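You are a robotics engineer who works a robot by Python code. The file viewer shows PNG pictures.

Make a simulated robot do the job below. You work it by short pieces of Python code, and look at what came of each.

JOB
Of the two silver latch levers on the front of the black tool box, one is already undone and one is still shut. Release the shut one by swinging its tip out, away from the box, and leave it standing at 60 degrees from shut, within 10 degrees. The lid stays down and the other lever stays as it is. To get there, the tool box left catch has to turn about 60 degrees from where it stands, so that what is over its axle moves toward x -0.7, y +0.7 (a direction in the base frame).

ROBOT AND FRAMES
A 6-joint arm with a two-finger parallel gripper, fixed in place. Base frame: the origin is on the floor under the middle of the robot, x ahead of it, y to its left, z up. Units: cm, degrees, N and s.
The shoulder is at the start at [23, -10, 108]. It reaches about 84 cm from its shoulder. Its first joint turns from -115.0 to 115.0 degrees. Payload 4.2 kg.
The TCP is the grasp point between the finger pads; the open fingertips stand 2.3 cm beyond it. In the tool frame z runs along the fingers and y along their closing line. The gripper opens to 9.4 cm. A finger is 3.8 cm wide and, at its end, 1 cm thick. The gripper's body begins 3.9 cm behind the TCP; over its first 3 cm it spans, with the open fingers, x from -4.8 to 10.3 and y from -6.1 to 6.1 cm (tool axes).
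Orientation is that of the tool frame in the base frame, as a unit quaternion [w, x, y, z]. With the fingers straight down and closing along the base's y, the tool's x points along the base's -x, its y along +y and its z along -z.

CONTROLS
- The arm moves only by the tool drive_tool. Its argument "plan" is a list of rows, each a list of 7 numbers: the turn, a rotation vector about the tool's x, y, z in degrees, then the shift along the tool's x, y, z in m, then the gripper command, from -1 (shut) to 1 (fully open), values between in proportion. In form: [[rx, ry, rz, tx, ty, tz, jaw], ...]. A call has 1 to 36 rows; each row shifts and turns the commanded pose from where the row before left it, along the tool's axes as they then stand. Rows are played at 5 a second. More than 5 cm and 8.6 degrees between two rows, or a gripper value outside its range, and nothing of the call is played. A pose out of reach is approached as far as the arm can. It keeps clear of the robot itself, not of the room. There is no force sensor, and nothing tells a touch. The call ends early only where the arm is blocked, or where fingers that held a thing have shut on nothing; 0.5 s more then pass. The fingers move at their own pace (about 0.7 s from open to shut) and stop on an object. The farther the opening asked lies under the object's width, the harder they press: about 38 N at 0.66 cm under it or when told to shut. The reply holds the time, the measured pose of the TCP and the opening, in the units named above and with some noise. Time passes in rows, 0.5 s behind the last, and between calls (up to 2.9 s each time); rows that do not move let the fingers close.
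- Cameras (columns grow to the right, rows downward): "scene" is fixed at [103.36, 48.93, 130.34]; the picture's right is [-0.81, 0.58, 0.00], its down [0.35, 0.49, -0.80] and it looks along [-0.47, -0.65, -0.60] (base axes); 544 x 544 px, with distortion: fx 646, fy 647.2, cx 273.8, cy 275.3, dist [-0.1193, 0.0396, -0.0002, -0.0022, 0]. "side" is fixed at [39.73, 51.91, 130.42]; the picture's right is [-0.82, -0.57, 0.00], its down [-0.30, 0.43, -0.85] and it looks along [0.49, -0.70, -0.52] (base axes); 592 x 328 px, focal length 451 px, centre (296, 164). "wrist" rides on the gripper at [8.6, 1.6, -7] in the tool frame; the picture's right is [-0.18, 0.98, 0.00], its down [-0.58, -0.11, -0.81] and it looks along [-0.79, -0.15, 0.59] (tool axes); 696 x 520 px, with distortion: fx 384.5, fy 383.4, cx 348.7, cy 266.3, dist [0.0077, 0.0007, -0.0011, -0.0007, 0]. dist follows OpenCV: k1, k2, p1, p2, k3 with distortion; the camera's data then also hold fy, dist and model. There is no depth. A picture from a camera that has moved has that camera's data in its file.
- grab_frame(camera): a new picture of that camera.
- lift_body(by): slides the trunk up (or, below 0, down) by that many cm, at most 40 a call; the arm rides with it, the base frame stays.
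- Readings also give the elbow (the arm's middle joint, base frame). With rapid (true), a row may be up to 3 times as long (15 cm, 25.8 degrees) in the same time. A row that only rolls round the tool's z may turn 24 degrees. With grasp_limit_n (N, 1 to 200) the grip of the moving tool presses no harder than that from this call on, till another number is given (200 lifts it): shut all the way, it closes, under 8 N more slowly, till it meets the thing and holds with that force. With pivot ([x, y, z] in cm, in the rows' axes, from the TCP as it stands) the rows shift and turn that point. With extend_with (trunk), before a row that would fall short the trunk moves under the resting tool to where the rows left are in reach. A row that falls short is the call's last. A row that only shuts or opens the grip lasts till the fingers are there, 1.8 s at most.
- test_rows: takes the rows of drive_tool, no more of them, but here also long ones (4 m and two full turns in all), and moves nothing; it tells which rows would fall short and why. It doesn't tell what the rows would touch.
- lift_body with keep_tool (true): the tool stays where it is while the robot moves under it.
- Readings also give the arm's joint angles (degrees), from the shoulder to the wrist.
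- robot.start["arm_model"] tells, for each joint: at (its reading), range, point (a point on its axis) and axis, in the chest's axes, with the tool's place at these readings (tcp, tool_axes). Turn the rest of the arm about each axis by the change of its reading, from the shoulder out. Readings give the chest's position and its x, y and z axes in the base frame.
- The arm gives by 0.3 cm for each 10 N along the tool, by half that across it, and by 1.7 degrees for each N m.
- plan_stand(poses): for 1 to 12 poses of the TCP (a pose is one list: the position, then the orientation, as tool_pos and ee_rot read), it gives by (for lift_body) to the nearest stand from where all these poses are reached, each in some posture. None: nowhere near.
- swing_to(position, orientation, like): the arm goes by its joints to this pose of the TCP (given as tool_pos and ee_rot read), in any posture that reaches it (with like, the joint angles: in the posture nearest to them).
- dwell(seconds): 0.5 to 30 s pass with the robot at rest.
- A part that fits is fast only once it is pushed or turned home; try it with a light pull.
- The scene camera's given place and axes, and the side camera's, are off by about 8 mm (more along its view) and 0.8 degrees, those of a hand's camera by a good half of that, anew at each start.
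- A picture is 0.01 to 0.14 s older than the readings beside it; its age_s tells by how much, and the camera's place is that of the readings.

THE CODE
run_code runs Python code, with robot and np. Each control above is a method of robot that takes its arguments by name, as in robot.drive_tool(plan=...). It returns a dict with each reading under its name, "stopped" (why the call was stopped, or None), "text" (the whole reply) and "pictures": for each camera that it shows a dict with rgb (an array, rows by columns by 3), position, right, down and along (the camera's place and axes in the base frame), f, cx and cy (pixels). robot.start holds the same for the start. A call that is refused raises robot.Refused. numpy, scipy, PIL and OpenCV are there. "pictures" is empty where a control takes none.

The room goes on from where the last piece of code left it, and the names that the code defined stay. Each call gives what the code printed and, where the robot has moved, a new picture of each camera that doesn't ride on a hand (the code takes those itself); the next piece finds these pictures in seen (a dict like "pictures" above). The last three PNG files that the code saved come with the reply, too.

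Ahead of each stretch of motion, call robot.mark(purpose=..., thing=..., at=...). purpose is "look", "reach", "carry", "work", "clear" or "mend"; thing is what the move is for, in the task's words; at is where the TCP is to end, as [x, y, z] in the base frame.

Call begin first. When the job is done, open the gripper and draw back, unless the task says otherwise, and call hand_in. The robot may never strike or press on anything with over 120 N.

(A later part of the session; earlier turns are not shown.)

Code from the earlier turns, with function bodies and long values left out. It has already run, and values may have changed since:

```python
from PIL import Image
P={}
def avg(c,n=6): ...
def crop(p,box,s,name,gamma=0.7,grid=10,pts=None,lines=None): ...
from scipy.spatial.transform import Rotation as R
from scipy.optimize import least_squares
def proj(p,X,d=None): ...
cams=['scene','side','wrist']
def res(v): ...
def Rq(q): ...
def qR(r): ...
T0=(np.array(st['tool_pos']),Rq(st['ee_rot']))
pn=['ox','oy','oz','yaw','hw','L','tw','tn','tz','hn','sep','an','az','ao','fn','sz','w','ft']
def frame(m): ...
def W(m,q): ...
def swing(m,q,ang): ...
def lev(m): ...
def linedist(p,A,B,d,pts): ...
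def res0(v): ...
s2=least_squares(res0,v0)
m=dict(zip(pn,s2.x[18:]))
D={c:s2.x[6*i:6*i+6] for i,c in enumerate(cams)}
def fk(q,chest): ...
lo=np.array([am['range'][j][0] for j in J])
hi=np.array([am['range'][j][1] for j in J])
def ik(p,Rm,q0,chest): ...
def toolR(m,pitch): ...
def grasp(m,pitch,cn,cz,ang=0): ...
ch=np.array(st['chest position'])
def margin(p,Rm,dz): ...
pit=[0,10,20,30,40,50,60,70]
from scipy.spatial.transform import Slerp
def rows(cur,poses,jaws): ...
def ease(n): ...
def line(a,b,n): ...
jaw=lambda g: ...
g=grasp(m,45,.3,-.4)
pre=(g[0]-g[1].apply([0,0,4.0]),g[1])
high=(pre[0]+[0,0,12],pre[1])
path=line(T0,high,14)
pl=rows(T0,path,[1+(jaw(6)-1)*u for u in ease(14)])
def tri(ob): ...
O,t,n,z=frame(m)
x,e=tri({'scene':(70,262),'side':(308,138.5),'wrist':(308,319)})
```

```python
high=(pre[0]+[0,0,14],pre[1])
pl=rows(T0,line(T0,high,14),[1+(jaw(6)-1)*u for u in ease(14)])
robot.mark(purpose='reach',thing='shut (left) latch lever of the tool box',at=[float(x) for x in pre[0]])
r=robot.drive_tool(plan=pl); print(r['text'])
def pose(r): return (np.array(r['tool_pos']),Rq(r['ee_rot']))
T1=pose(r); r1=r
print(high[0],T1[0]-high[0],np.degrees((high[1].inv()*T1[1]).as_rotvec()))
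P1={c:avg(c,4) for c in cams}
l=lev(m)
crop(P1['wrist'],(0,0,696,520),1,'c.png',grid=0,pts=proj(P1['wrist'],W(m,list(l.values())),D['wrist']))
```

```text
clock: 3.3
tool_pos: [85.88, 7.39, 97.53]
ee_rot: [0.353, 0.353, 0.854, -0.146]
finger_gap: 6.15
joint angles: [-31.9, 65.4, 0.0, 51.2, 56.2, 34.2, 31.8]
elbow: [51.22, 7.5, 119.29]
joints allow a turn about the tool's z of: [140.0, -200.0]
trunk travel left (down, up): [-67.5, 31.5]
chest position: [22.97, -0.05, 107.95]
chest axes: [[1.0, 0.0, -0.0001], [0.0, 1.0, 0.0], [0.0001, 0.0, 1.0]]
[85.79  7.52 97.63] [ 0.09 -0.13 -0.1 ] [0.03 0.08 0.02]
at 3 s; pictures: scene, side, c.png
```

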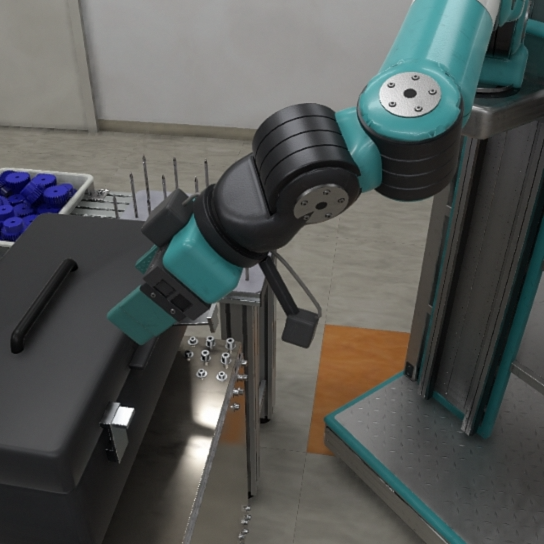

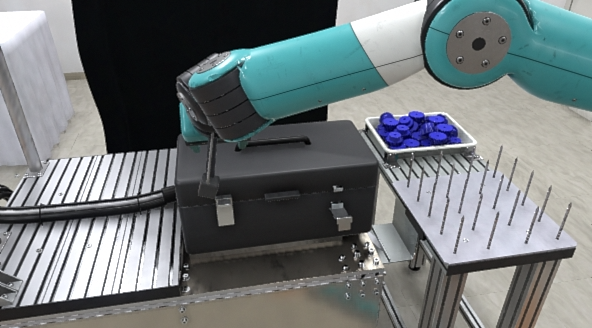

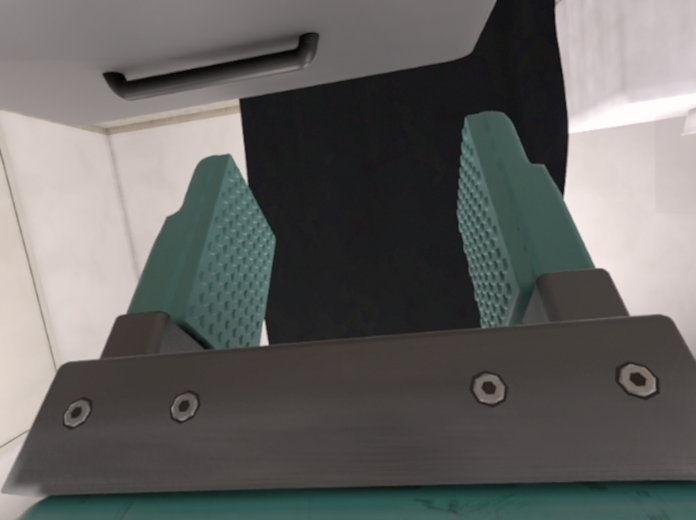

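```python
for ob in [{'scene':(287,202),'side':(576,245)},{'scene':(260,296),'side':(446,265)},{'scene':(270,165),'side':(571,202)},{'scene':(246,230),'side':(463,215)}]:
    print(tri(ob))
```

```text
(array([ 32.08, -44.56,  63.69]), array([-0.06, -0.2 , -0.08,  0.2 ]))
(array([ 53.69, -23.48,  62.44]), array([-0.3 , -0.78, -0.43,  0.93]))
(array([ 35.89, -45.35,  73.08]), array([-0.22, -0.8 , -0.29,  0.86]))
(array([ 53.45, -27.64,  73.36]), array([-0.03, -0.1 , -0.05,  0.12]))
at 3 s; pictures: none, as the robot has not moved
```

```python
r=robot.lift_body(by=-14); print(r['text'])
T2=pose(r); r2=r
print(pre[0],T2[0]-pre[0],np.degrees((pre[1].inv()*T2[1]).as_rotvec()))
P2={c:avg(c,6) for c in cams}
crop(P2['wrist'],(180,0,560,300),3,'c.png',grid=20,pts=proj(P2['wrist'],W(m,list(l.values())),D['wrist']))
def tips(T,gap): return np.array([T[0]+T[1].apply([sx*1.86,sy*(gap/2+o),2.3]) for sx in(-1,1) for sy in (-1,1) for o in (0,.97)])
crop(P2['scene'],(90,330,220,470),7,'a.png',pts=proj(P2['scene'],tips(T2,r['finger_gap']),D['scene']))
```

```text
clock: 5.5
tool_pos: [85.8, 7.4, 83.65]
ee_rot: [0.353, 0.352, 0.855, -0.144]
finger_gap: 6.15
joint angles: [-31.9, 65.5, 0.0, 50.8, 56.3, 34.3, 31.6]
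elbow: [51.25, 7.44, 105.11]
trunk travel left (down, up): [-53.5, 45.5]
chest position: [23.07, -0.01, 93.94]
chest axes: [[1.0, 0.0, -0.0001], [0.0, 1.0, 0.0], [0.0001, 0.0, 1.0]]
[85.79  7.52 83.63] [ 0.01 -0.12  0.02] [-0.22  0.19 -0.04]
at 5 s; pictures: scene, side, c.png, a.png
```

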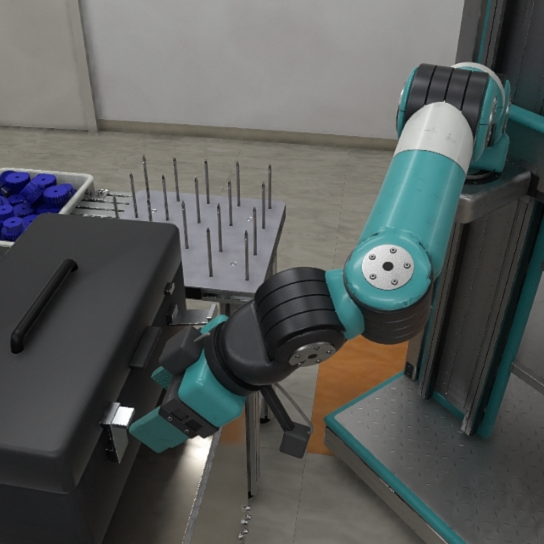

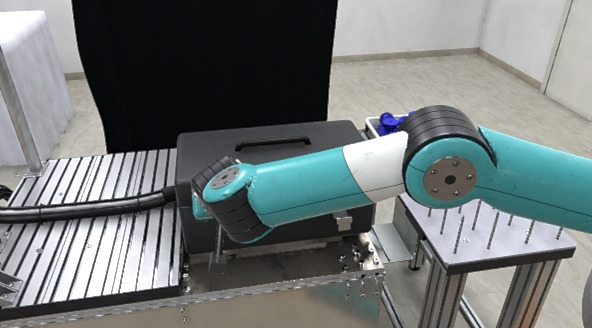

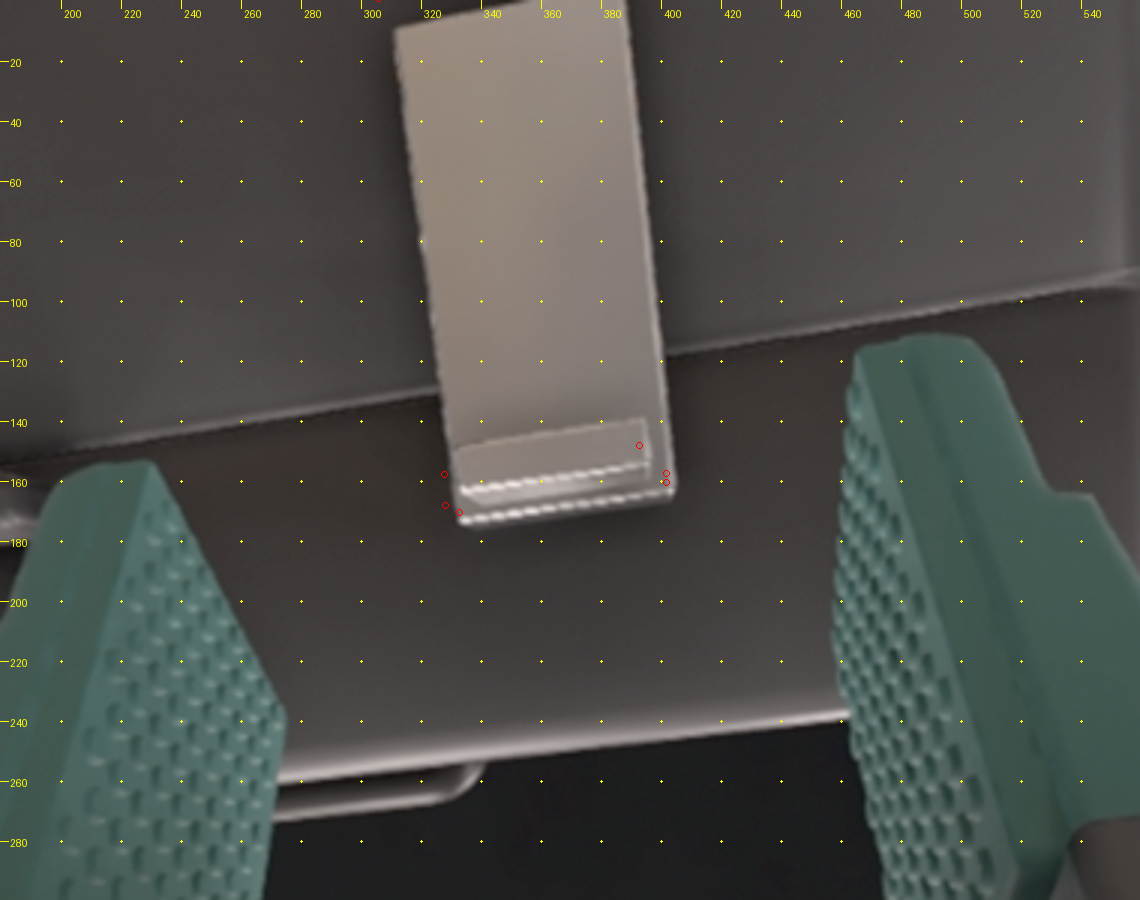

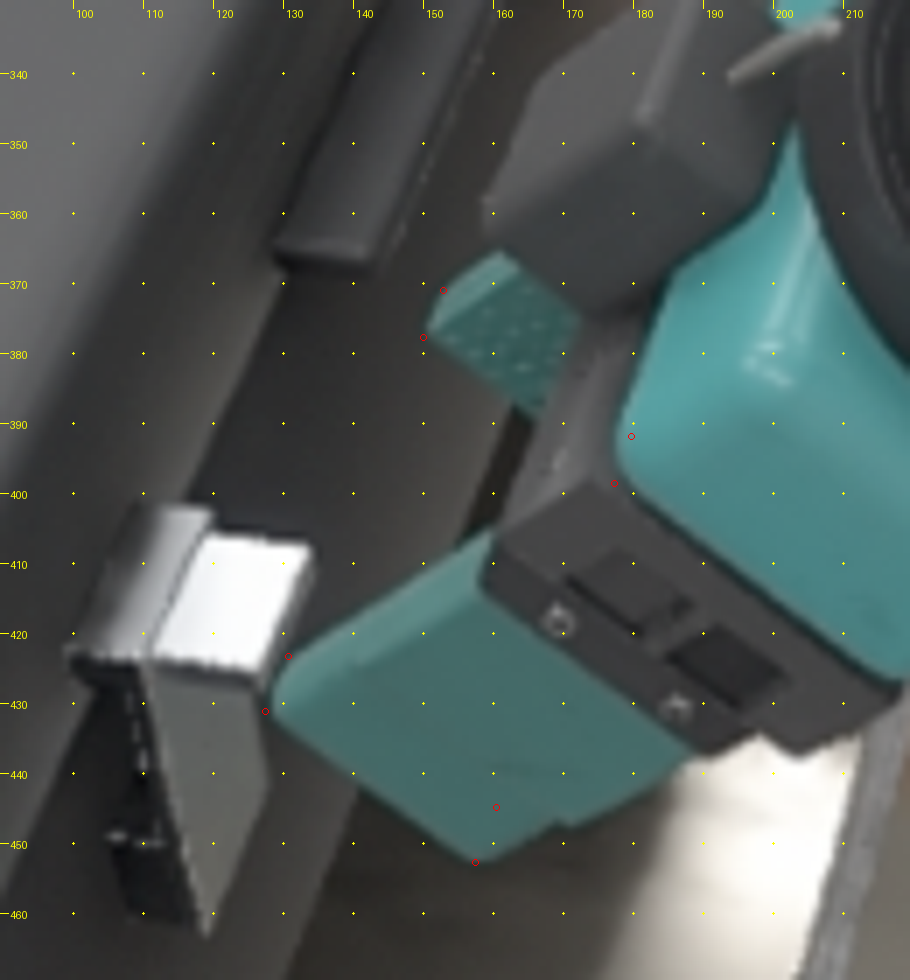

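```python
w2={'botR':(310.7,9.5),'hoR':(332,174.5),'hoL':(404.5,164),'tabR':(332.5,164),'tabL':(396.5,154)}
fobs2=[('wrist',(1,-1,0),(230.5,153)),('wrist',(-1,-1,0),(275.5,237)),('wrist',(1,1,0),(464.5,116)),('wrist',(-1,1,0),(457,216)),
('scene',(-1,-1,0),(150.3,377.3)),('scene',(-1,1,1),(128,431)),('scene',(1,1,1),(157.5,453))]
def res2(v):
    r=list(res0(v[:-6])); e=v[-6:]
    Dd={c:v[6*i:6*i+6] for i,c in enumerate(cams)}; m=dict(zip(pn,v[18:])); l=lev(m); d=Dd['wrist']+e
    for k,uv in w2.items(): r+=list((proj(P2['wrist'],W(m,l[k]),d)[0]-uv)/.8)
    r+=list(linedist(P2['wrist'],W(m,l['botL']),W(m,l['hoL']),d,[(388.3,0)])/.8)
    r+=list(linedist(P2['wrist'],W(m,[9,m['fn'],m['sz']]),W(m,[-10,m['fn'],m['sz']]),d,[(200,151),(325,129.5),(402,119),(540,96)])/1.5)
    for c,(sx,sy,o),uv in fobs2:
        q=T2[0]+T2[1].apply([sx*m['w'],sy*(3.075+o*m['ft']),2.3])
        r+=list((proj(P2[c],q,Dd[c])[0]-uv)/(3 if c=='wrist' else .8))
    r+=list(e/np.array([.05]*3+[.15]*3))
    return np.array(r)
s3=least_squares(res2,np.r_[s2.x,np.zeros(6)])
m2=dict(zip(pn,s3.x[18:])); D2={c:s3.x[6*i:6*i+6] for i,c in enumerate(cams)}
sd=np.sqrt(np.diag(np.linalg.inv(s3.jac.T@s3.jac)))
print(s3.cost,len(s3.fun)); print(D2)
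for k,e in zip(pn,sd[18:]): print(k,round(m[k],2),round(m2[k],2),round(e,2))
print(s3.fun[180:])
print((frame(m2)[0]-O)@np.array([t,n,z]).T)
```

```text
34.29892343907129 215
{'scene': array([-0.25, -0.64,  0.52, -0.46, -0.4 , -0.05]), 'side': array([-0.39,  0.06,  0.12,  0.01, -0.19, -0.16]), 'wrist': array([-0.27, -0.08,  0.98,  0.45, -0.32,  0.28])}
ox 90.1 90.16 0.06
oy 3.23 3.31 0.07
oz 80.9 81.07 0.07
yaw 45.12 45.01 0.16
hw 1.5 1.49 0.01
L 6.33 6.28 0.04
tw 1.19 1.18 0.02
tn 1.62 1.62 0.04
tz -0.18 -0.21 0.02
hn -1.13 -1.13 0.04
sep 22.29 22.34 0.04
an -0.58 -0.68 0.08
az -5.57 -5.6 0.06
ao 78.92 78.68 0.9
fn -1.44 -1.43 0.06
sz -2.03 -2.03 0.04
w 1.86 1.86 0.02
ft 0.97 0.96 0.07
[-0.49 -0.75  0.11 -0.32  0.62 -0.21 -0.39  0.03  0.06  0.73 -0.05 -0.4
  0.78 -0.41 -0.01  0.01 -0.68  0.21  0.31 -0.19 -0.45 -0.03  0.19  0.13
  0.73 -0.11  0.41  0.74 -0.07 -0.31 -0.75 -0.89 -1.16  0.27  0.11]
[0.1  0.01 0.18]
at 5 s; pictures: none, as the robot has not moved
```

```python
m=m2; D=D2; O,t,n,z=frame(m); l=lev(m)
CN,CZ=.25,-.45
g=grasp(m,45,CN,CZ)
pl=rows(T2,line(T2,g,6),[jaw(6-2*u) for u in ease(6)])
print(robot.test_rows(plan=pl)['text'])
robot.mark(purpose='reach',thing='tip of the shut (left) latch lever',at=[float(x) for x in g[0]])
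r=robot.drive_tool(plan=pl); print(r['text'])
T3=pose(r)
def corner(T): return (T[0]+T[1].apply([-1.87,0,2.3])-O)@np.array([t,n,z]).T
print(corner(T3),np.degrees((g[1].inv()*T3[1]).as_rotvec()))
P3={c:avg(c,4) for c in ('scene','wrist')}
crop(P3['wrist'],(200,0,560,340),3,'c.png',grid=20,pts=proj(P3['wrist'],W(m,list(l.values())),D['wrist']))
crop(P3['scene'],(80,360,200,490),7,'a.png',pts=proj(P3['scene'],tips(T3,r['finger_gap']),D['scene']))
```

```text
every row is in reach
clock: 7.1
tool_pos: [88.11, 5.42, 80.93]
ee_rot: [0.354, 0.355, 0.853, -0.147]
finger_gap: 4.15
joint angles: [-29.3, 71.0, 0.0, 44.2, 55.4, 34.0, 29.6]
elbow: [53.16, 6.89, 101.83]
joints allow a turn about the tool's z of: [140.0, -200.0]
trunk travel left (down, up): [-53.5, 45.5]
chest position: [23.07, -0.01, 93.95]
chest axes: [[1.0, 0.0, -0.0001], [0.0, 1.0, 0.0], [0.0001, 0.0, 1.0]]
[ 0.03 -0.01 -0.44] [ 0.11 -0.06  0.16]
at 7 s; pictures: scene, side, c.png, a.png
```

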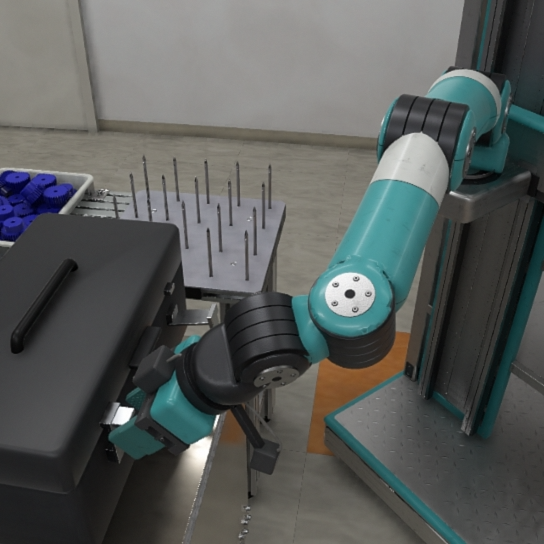

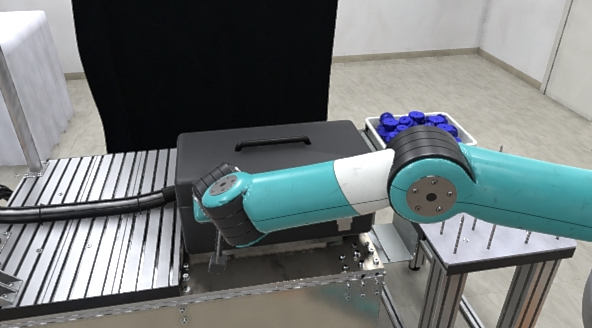

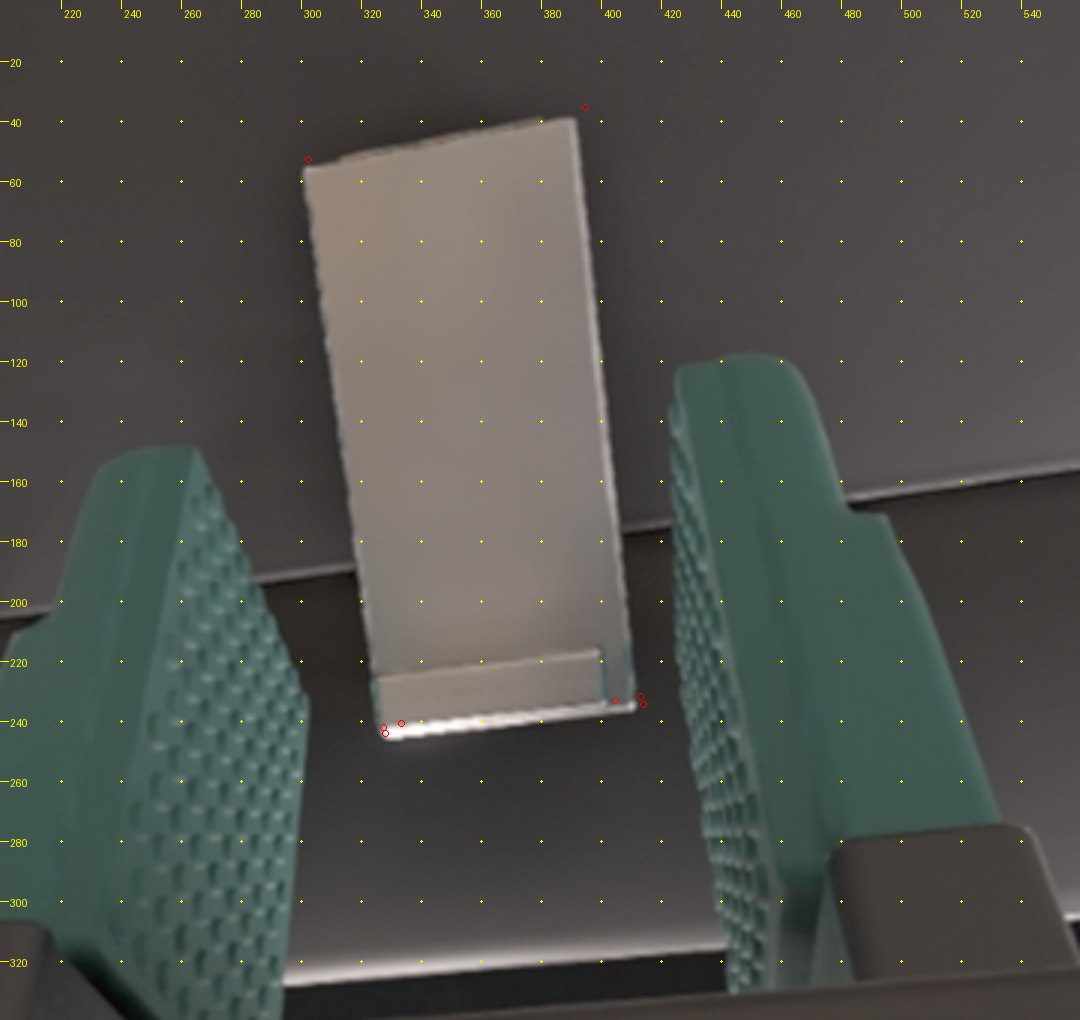

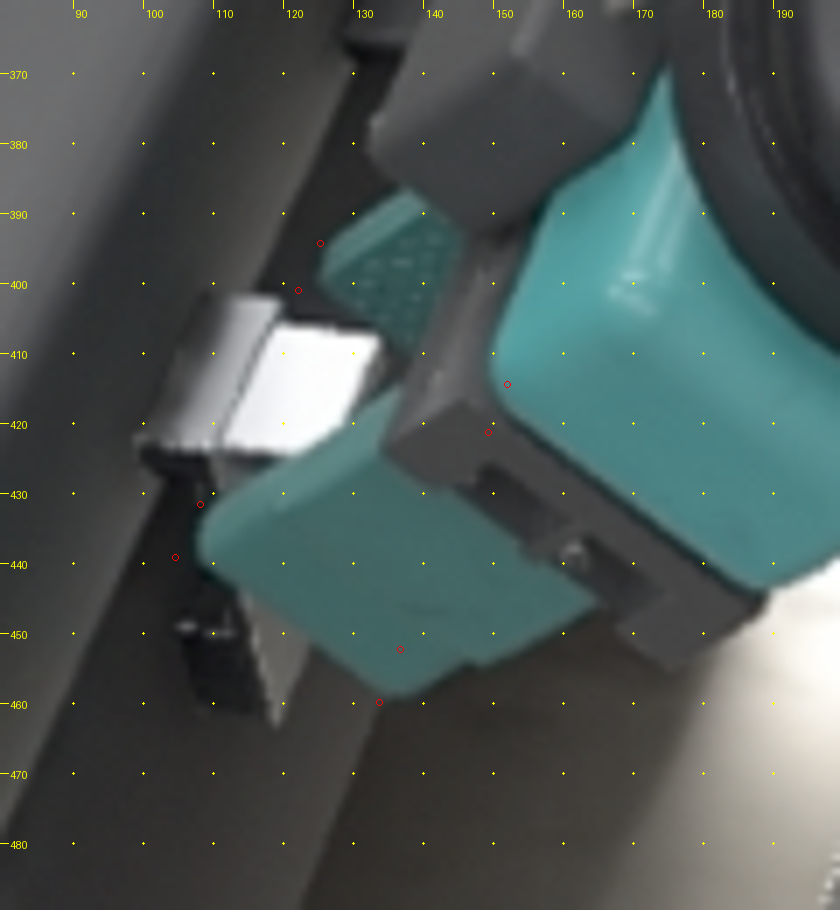

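```python
r=robot.drive_tool(plan=[[0,0,0,0,0,0,-1]],grasp_limit_n=22); print(r['text'])
T4=pose(r); print(corner(T4),np.degrees((g[1].inv()*T4[1]).as_rotvec()))
P4={c:avg(c,4) for c in ('scene','wrist')}
crop(P4['wrist'],(200,0,560,340),3,'c.png',grid=20,pts=proj(P4['wrist'],W(m,list(l.values())),D['wrist']))
crop(P4['scene'],(80,360,200,490),7,'a.png',pts=proj(P4['scene'],W(m,list(l.values())),D['scene']))
```

```text
clock: 8.6
tool_pos: [87.94, 5.44, 80.74]
ee_rot: [0.355, 0.354, 0.853, -0.148]
finger_gap: 2.36
joint angles: [-29.3, 70.5, 0.0, 45.2, 54.9, 33.5, 30.2]
elbow: [52.87, 6.79, 102.28]
joints allow a turn about the tool's z of: [140.0, -200.0]
trunk travel left (down, up): [-53.5, 45.5]
chest position: [23.07, 0.0, 93.94]
chest axes: [[1.0, 0.0002, -0.0001], [-0.0002, 1.0, -0.0001], [0.0001, 0.0001, 1.0]]
[-0.07  0.13 -0.63] [ 0.13 -0.22  0.04]
at 9 s; pictures: scene, side, c.png, a.png
```

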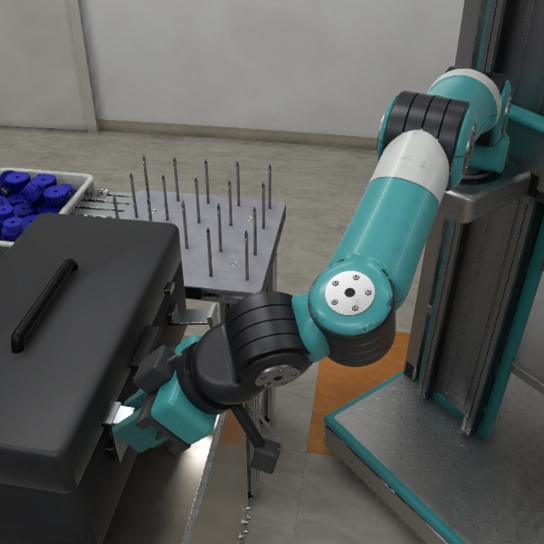

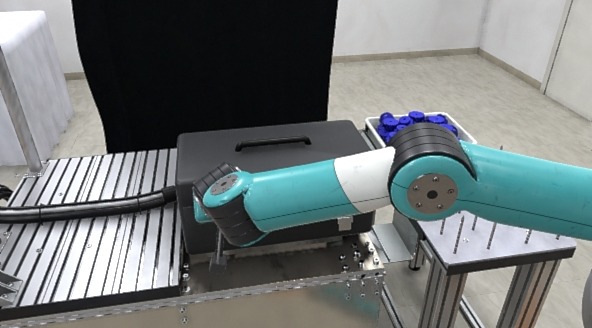

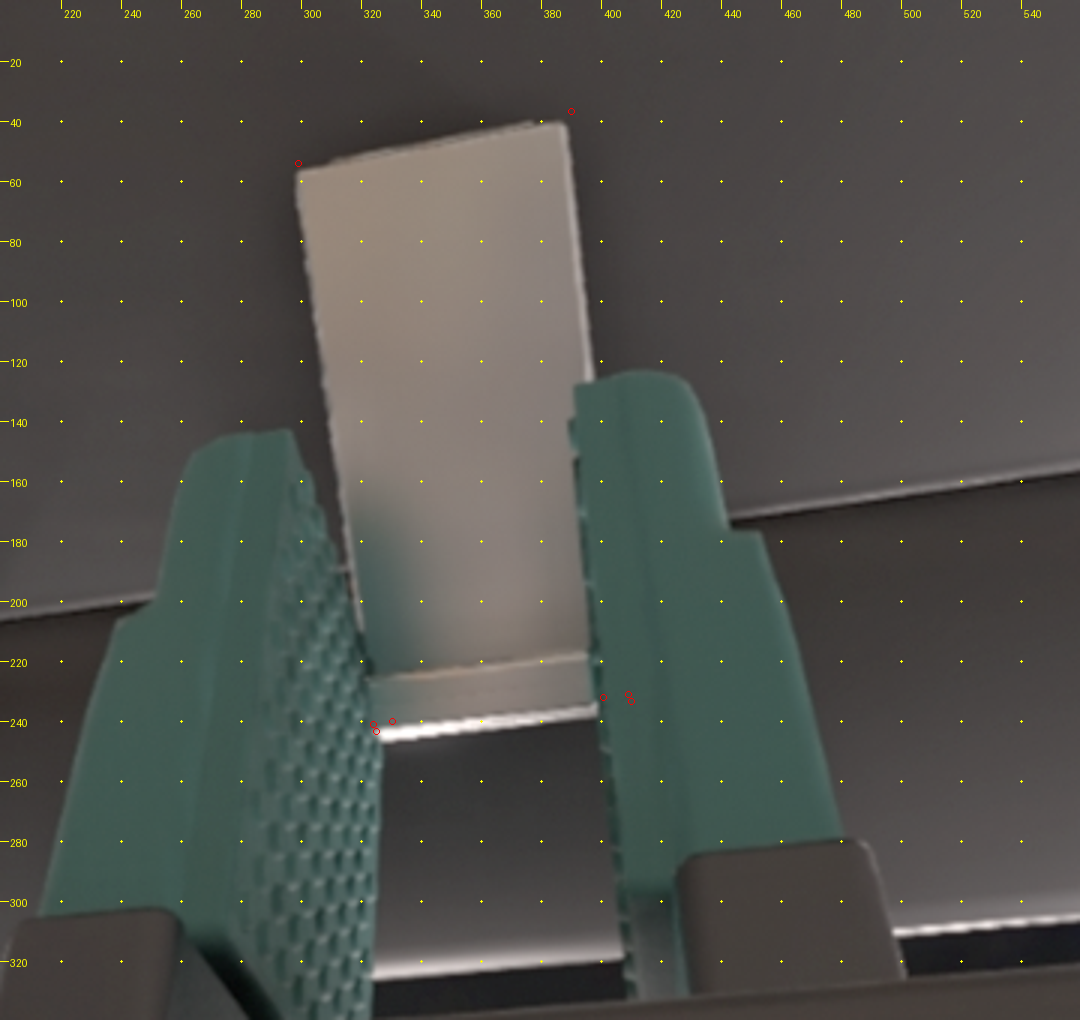

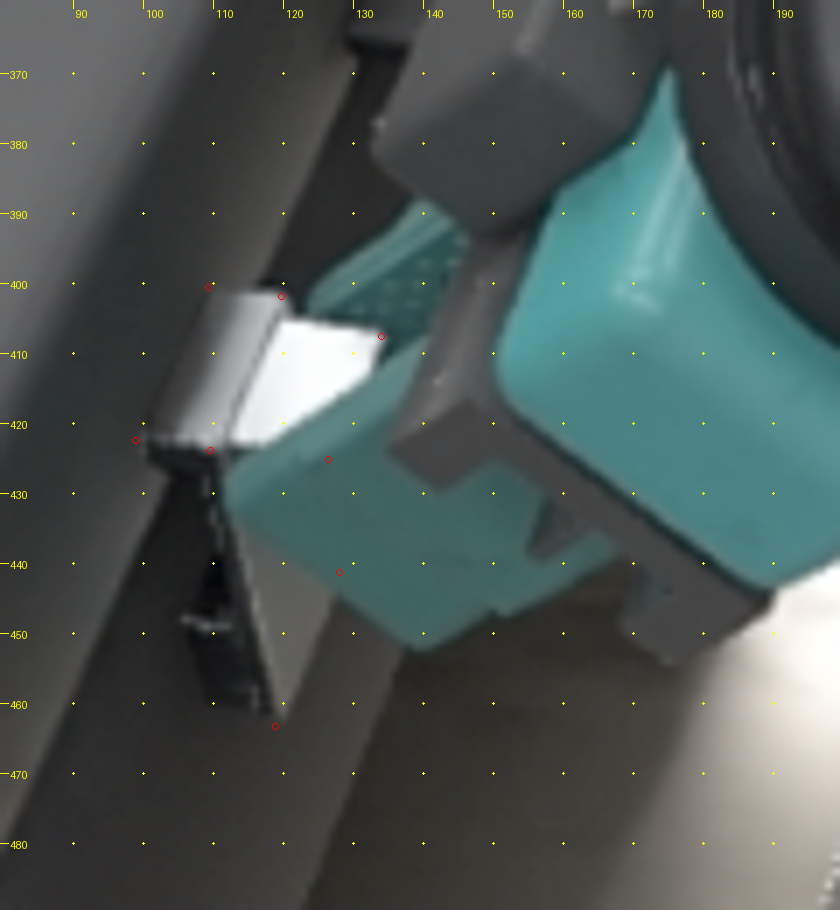

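```python
cp=[0,1.05,-.45]
ct=g[1].inv().apply(W(m,cp)[0]-g[0]); print(ct)
def arc(a):
    Rm=toolR(m,45-27*np.tanh(a/27)); return W(m,swing(m,cp,a))[0]-Rm.apply(ct),Rm
print(robot.test_rows(plan=rows(arc(0),[arc(a) for a in range(4,68,4)],[-1]*16))['text'])
robot.mark(purpose='work',thing='shut (left) latch lever: swing its tip out to 60 degrees',at=[float(x) for x in arc(60)[0]])
A=[1.5,4.5,8,12,16,20,23,25]
r=robot.drive_tool(plan=rows(arc(0),[arc(a) for a in A],[-1]*len(A))); print(r['text'])
T5=pose(r); print(T5[0]-arc(25)[0])
def show(a):
    Q={c:avg(c,4) for c in cams}
    pts=W(m,[swing(m,q,a) for q in l.values()])
    crop(Q['wrist'],(200,0,560,340),3,'c.png',grid=20,pts=proj(Q['wrist'],pts,D['wrist']))
    sl=proj(Q['scene'],W(m,[[6,m['fn'],m['sz']],[-8,m['fn'],m['sz']]]),D['scene'])
    crop(Q['scene'],(80,370,220,510),7,'a.png',pts=proj(Q['scene'],pts,D['scene']),lines=[(sl[0],sl[1],(0,255,0))])
    return Q
P5=show(25)
```

```text
[-1.3  -0.    1.73]
every row is in reach
clock: 10.7
tool_pos: [86.59, 7.0, 79.11]
ee_rot: [0.499, 0.323, 0.777, -0.206]
finger_gap: 2.38
joint angles: [-35.3, 78.0, 0.0, 45.1, 68.3, 15.4, 34.1]
elbow: [51.5, 10.23, 97.27]
joints allow a turn about the tool's z of: [140.0, -200.0]
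trunk travel left (down, up): [-53.5, 45.5]
chest position: [23.05, -0.01, 93.95]
chest axes: [[1.0, 0.0002, 0.0001], [-0.0002, 1.0, 0.0], [-0.0001, 0.0, 1.0]]
[0.1  0.02 0.14]
at 11 s; pictures: scene, side, c.png, a.png
```

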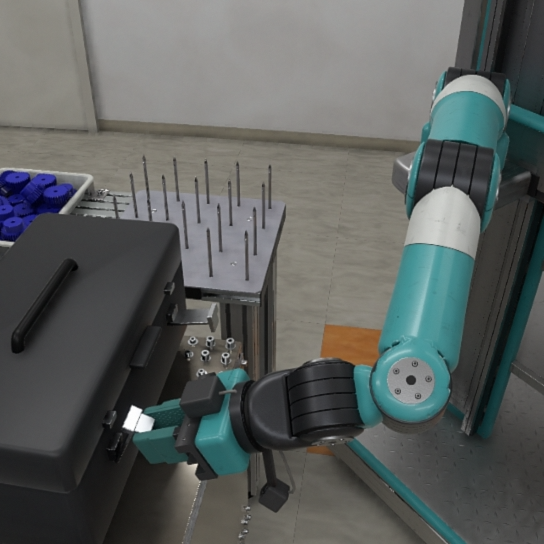

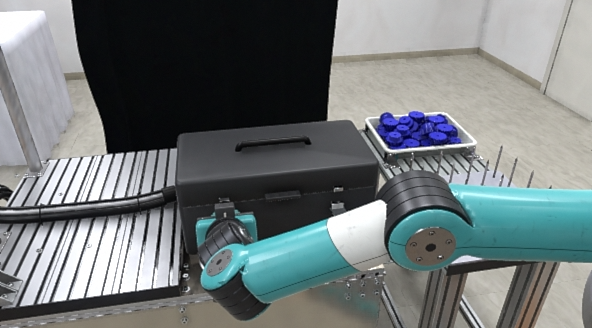

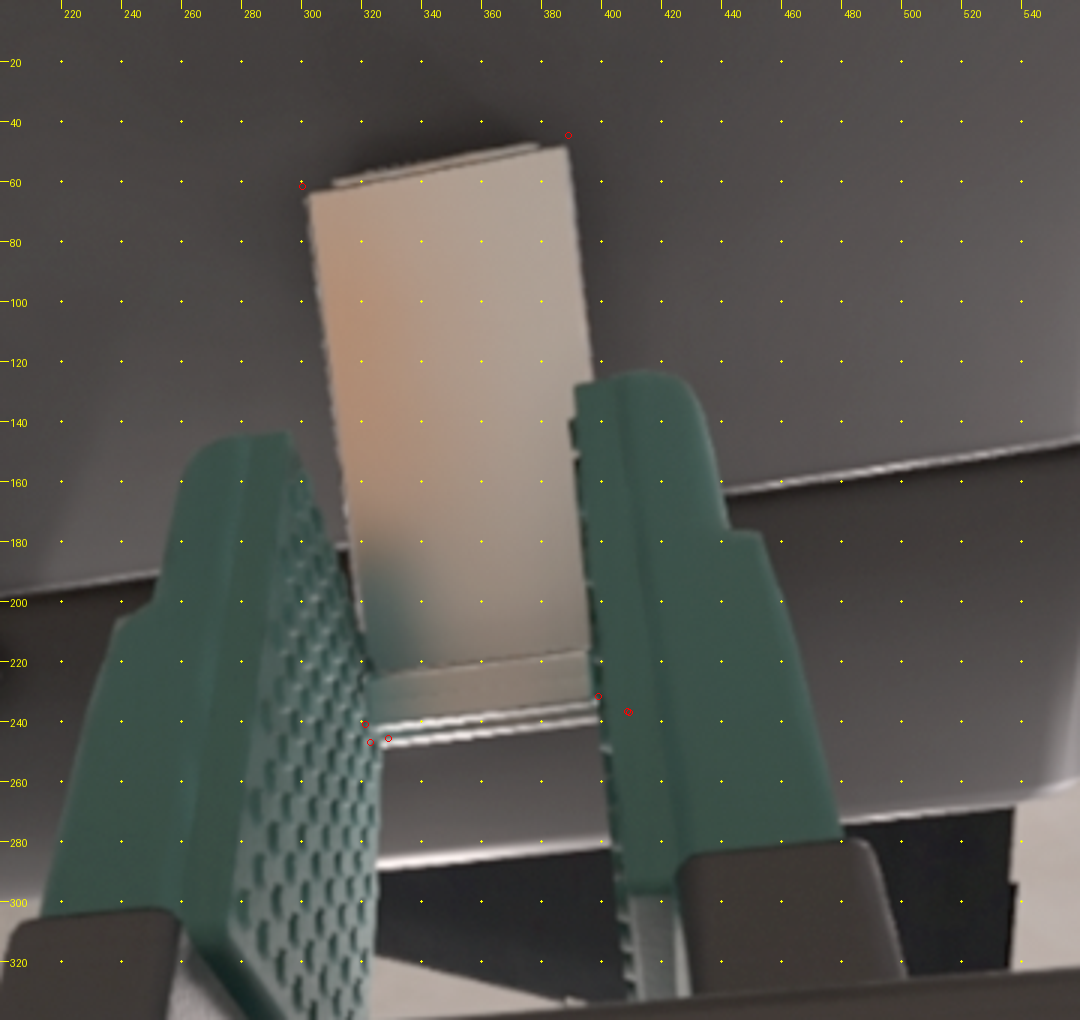

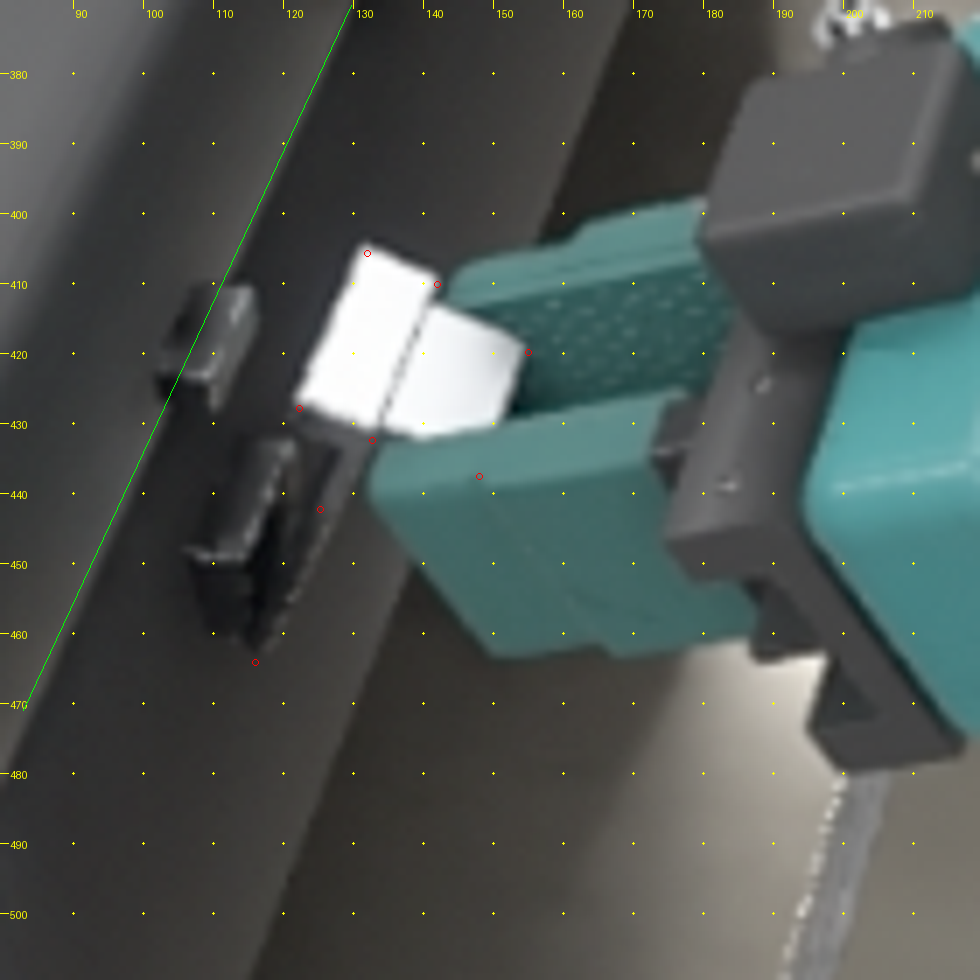

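```python
A=[27,31,36,41,46,51,55,58.5,60]
r=robot.drive_tool(plan=rows(arc(25),[arc(a) for a in A],[-1]*len(A))); print(r['text'])
T6=pose(r); print(T6[0]-arc(60)[0])
P6=show(60)
```

```text
clock: 13.0
tool_pos: [85.54, 8.06, 75.81]
ee_rot: [0.543, 0.309, 0.747, -0.226]
finger_gap: 2.37
joint angles: [-37.8, 86.6, 0.0, 37.1, 74.2, 11.1, 34.0]
elbow: [50.82, 11.26, 91.99]
joints allow a turn about the tool's z of: [140.0, -200.0]
trunk travel left (down, up): [-53.5, 45.5]
chest position: [23.06, -0.01, 93.94]
chest axes: [[1.0, 0.0, 0.0], [0.0, 1.0, 0.0], [0.0, 0.0, 1.0]]
[ 0.12  0.01 -0.06]
at 13 s; pictures: scene, side, c.png, a.png
```

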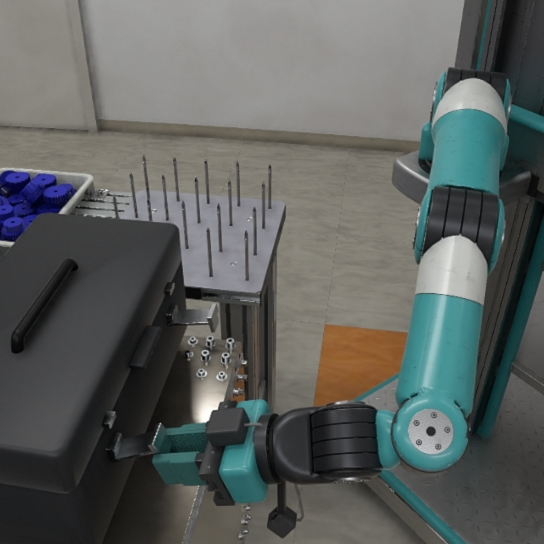

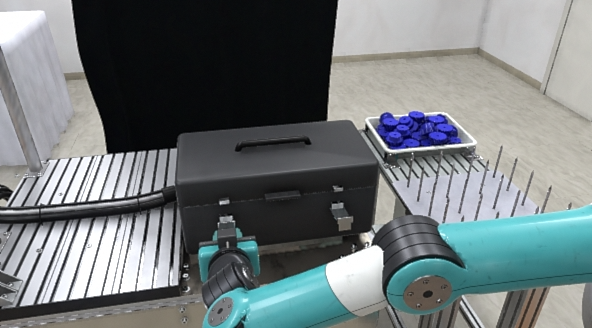

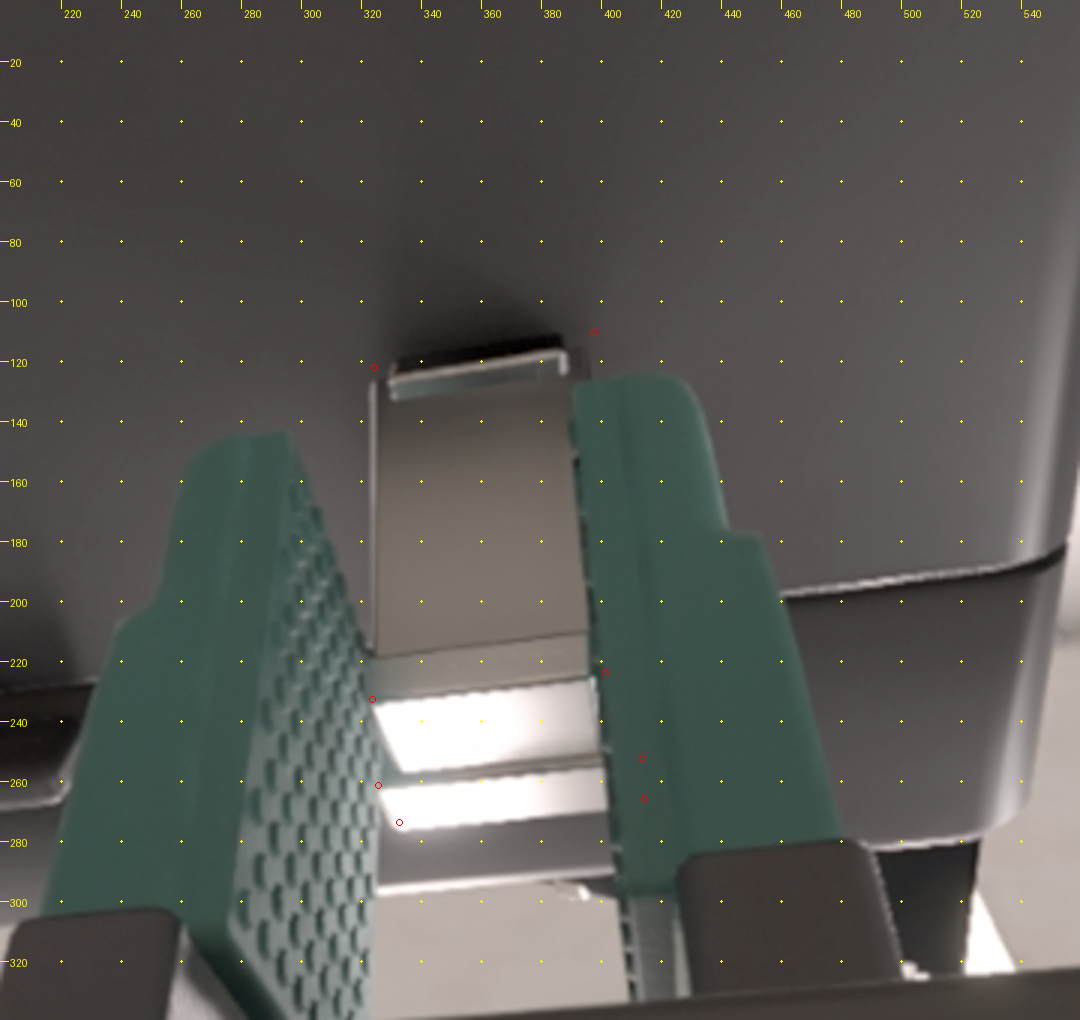

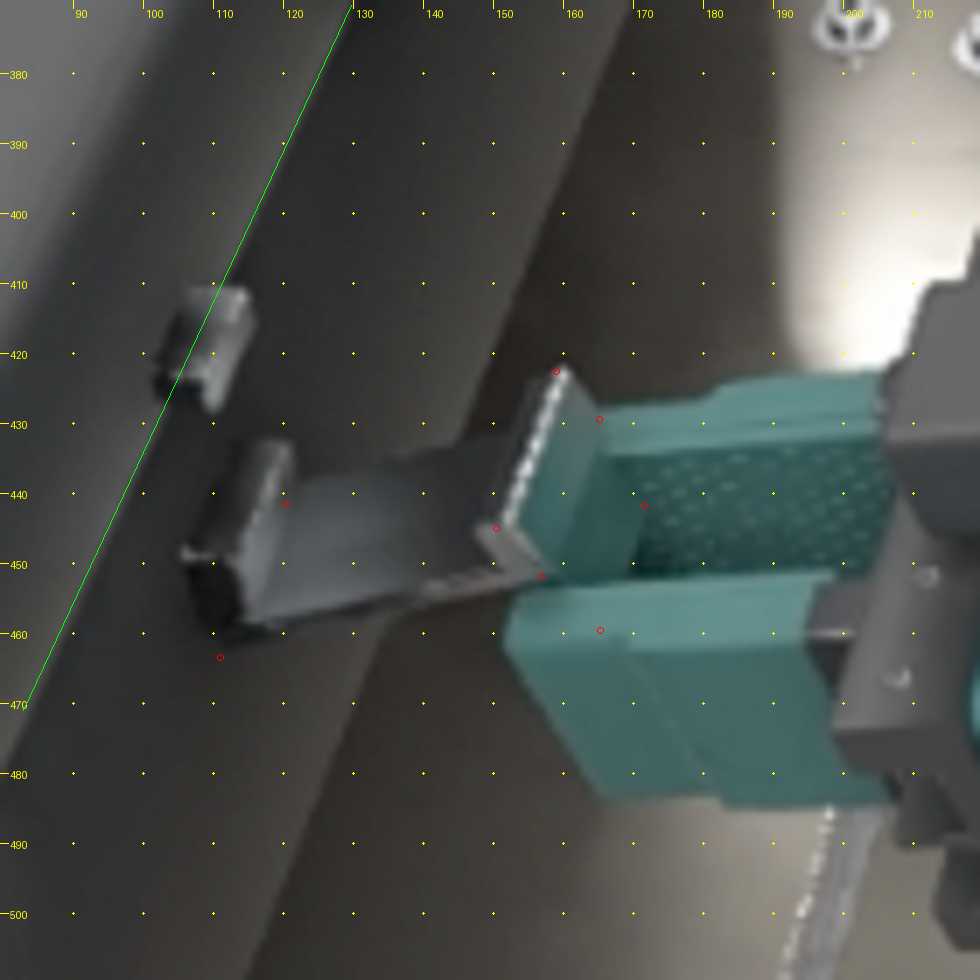

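```python
a0=arc(60); end=(a0[0]+n*9+z*7-t*3,toolR(m,30))
ps=[]
sl=Slerp([0,1],R.concatenate([a0[1],end[1]]))
for u in ease(8): ps.append((a0[0]+n*9*u+z*7*u**1.5-t*3*u**3,sl(min(u,1))))
pl=[[0,0,0,0,0,0,jaw(5.5)]]+rows(a0,ps,[min(1,jaw(5.5+3.9*min(1,(i+1)/4))) for i in range(8)])
tx=robot.test_rows(plan=pl)['text']; print(tx)
if 'every row' in tx:
    robot.mark(purpose='clear',thing='released latch lever',at=[float(x) for x in end[0]])
    r=robot.drive_tool(plan=pl); print(r['text'])
    P7=show(60)
```

```text
every row is in reach
clock: 15.4
tool_pos: [76.95, 12.36, 82.6]
ee_rot: [0.461, 0.333, 0.8, -0.193]
finger_gap: 9.38
joint angles: [-45.1, 62.3, 0.0, 71.7, 68.5, 21.4, 48.1]
elbow: [46.09, 13.0, 106.95]
joints allow a turn about the tool's z of: [120.0, -220.0]
trunk travel left (down, up): [-53.5, 45.5]
chest position: [23.07, -0.01, 93.94]
chest axes: [[1.0, 0.0, -0.0001], [0.0, 1.0, 0.0], [0.0001, 0.0, 1.0]]
at 15 s; pictures: scene, side, c.png, a.png
```

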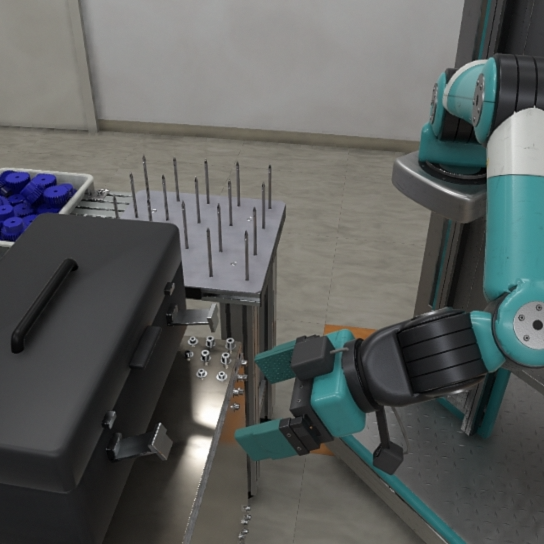

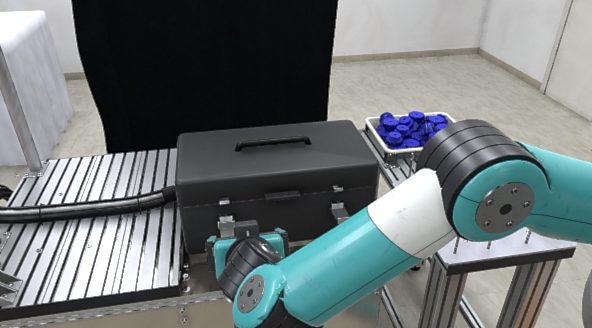

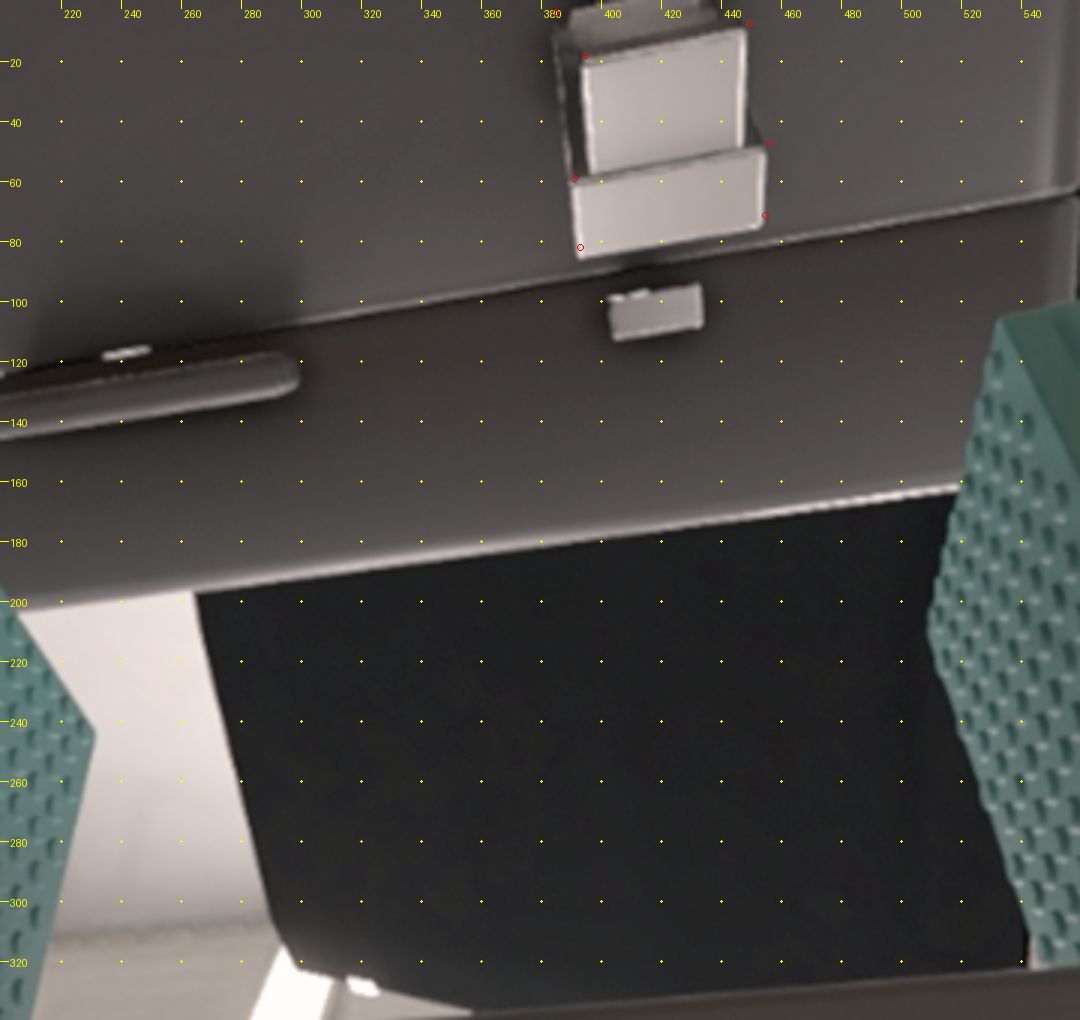

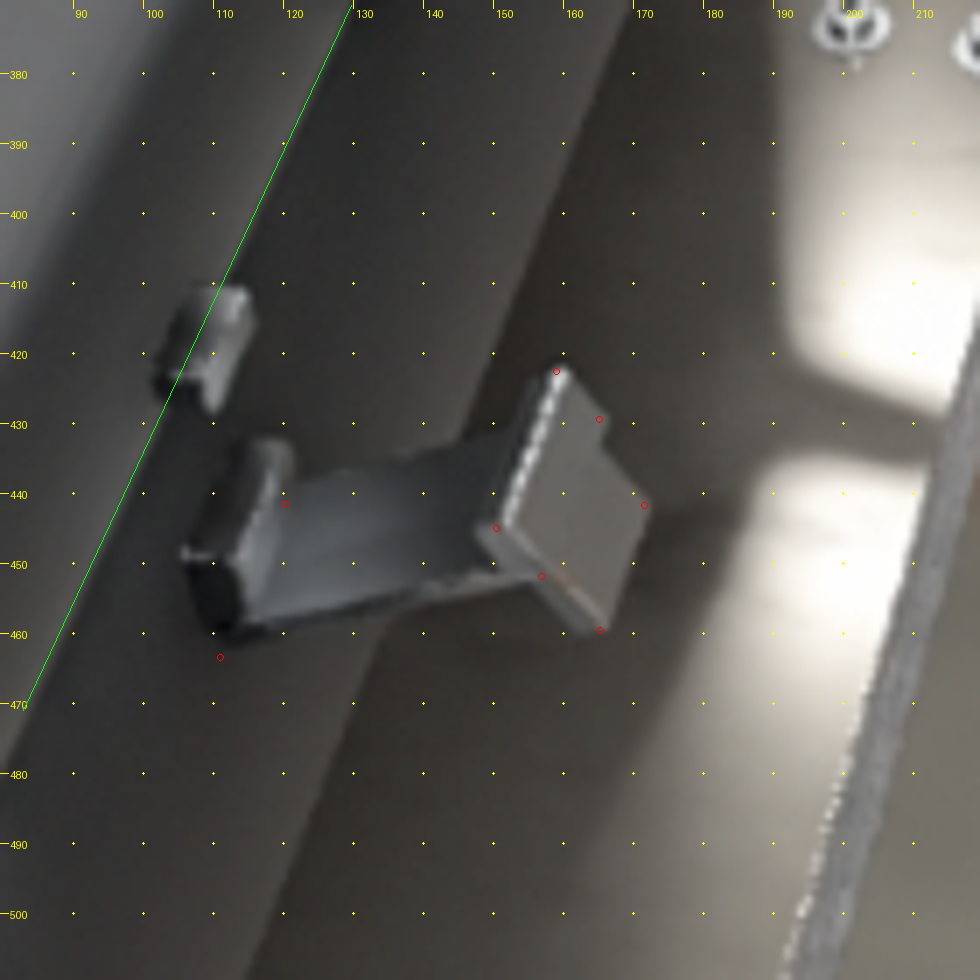

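```python
ob={'scene':{'hiR':(160,421.5),'hiL':(151,444.5),'hoR':(166.3,429),'hoL':(157.3,451.5),'tabR':(172.5,442),'tabL':(166,459.7),'botL':(112,462)},
'wrist':{'hiR':(392,86),'hiL':(454,75),'hoR':(389.5,61.5),'hoL':(455,50),'tabR':(393,20.5),'tabL':(448,9)}}
def f(v):
    return np.concatenate([(proj(P7[c],W(m,swing(m,l[k],v[0])+v[1:4]),D[c])[0]-uv)/(1.5 if c=='wrist' else .6) for c in ob for k,uv in ob[c].items()])
s5=least_squares(f,[60,0,0,0]); print(s5.x,s5.cost)
a=np.hstack([P['scene']['rgb'][210:390,110:230],P7['scene']['rgb'][210:390,110:230]])
Image.fromarray(a).resize((a.shape[1]*5,a.shape[0]*5),Image.BICUBIC).save('a.png')
```

```text
[60.56 -0.04  0.08  0.14] 6.326141344505903
at 15 s; pictures: a.png
```

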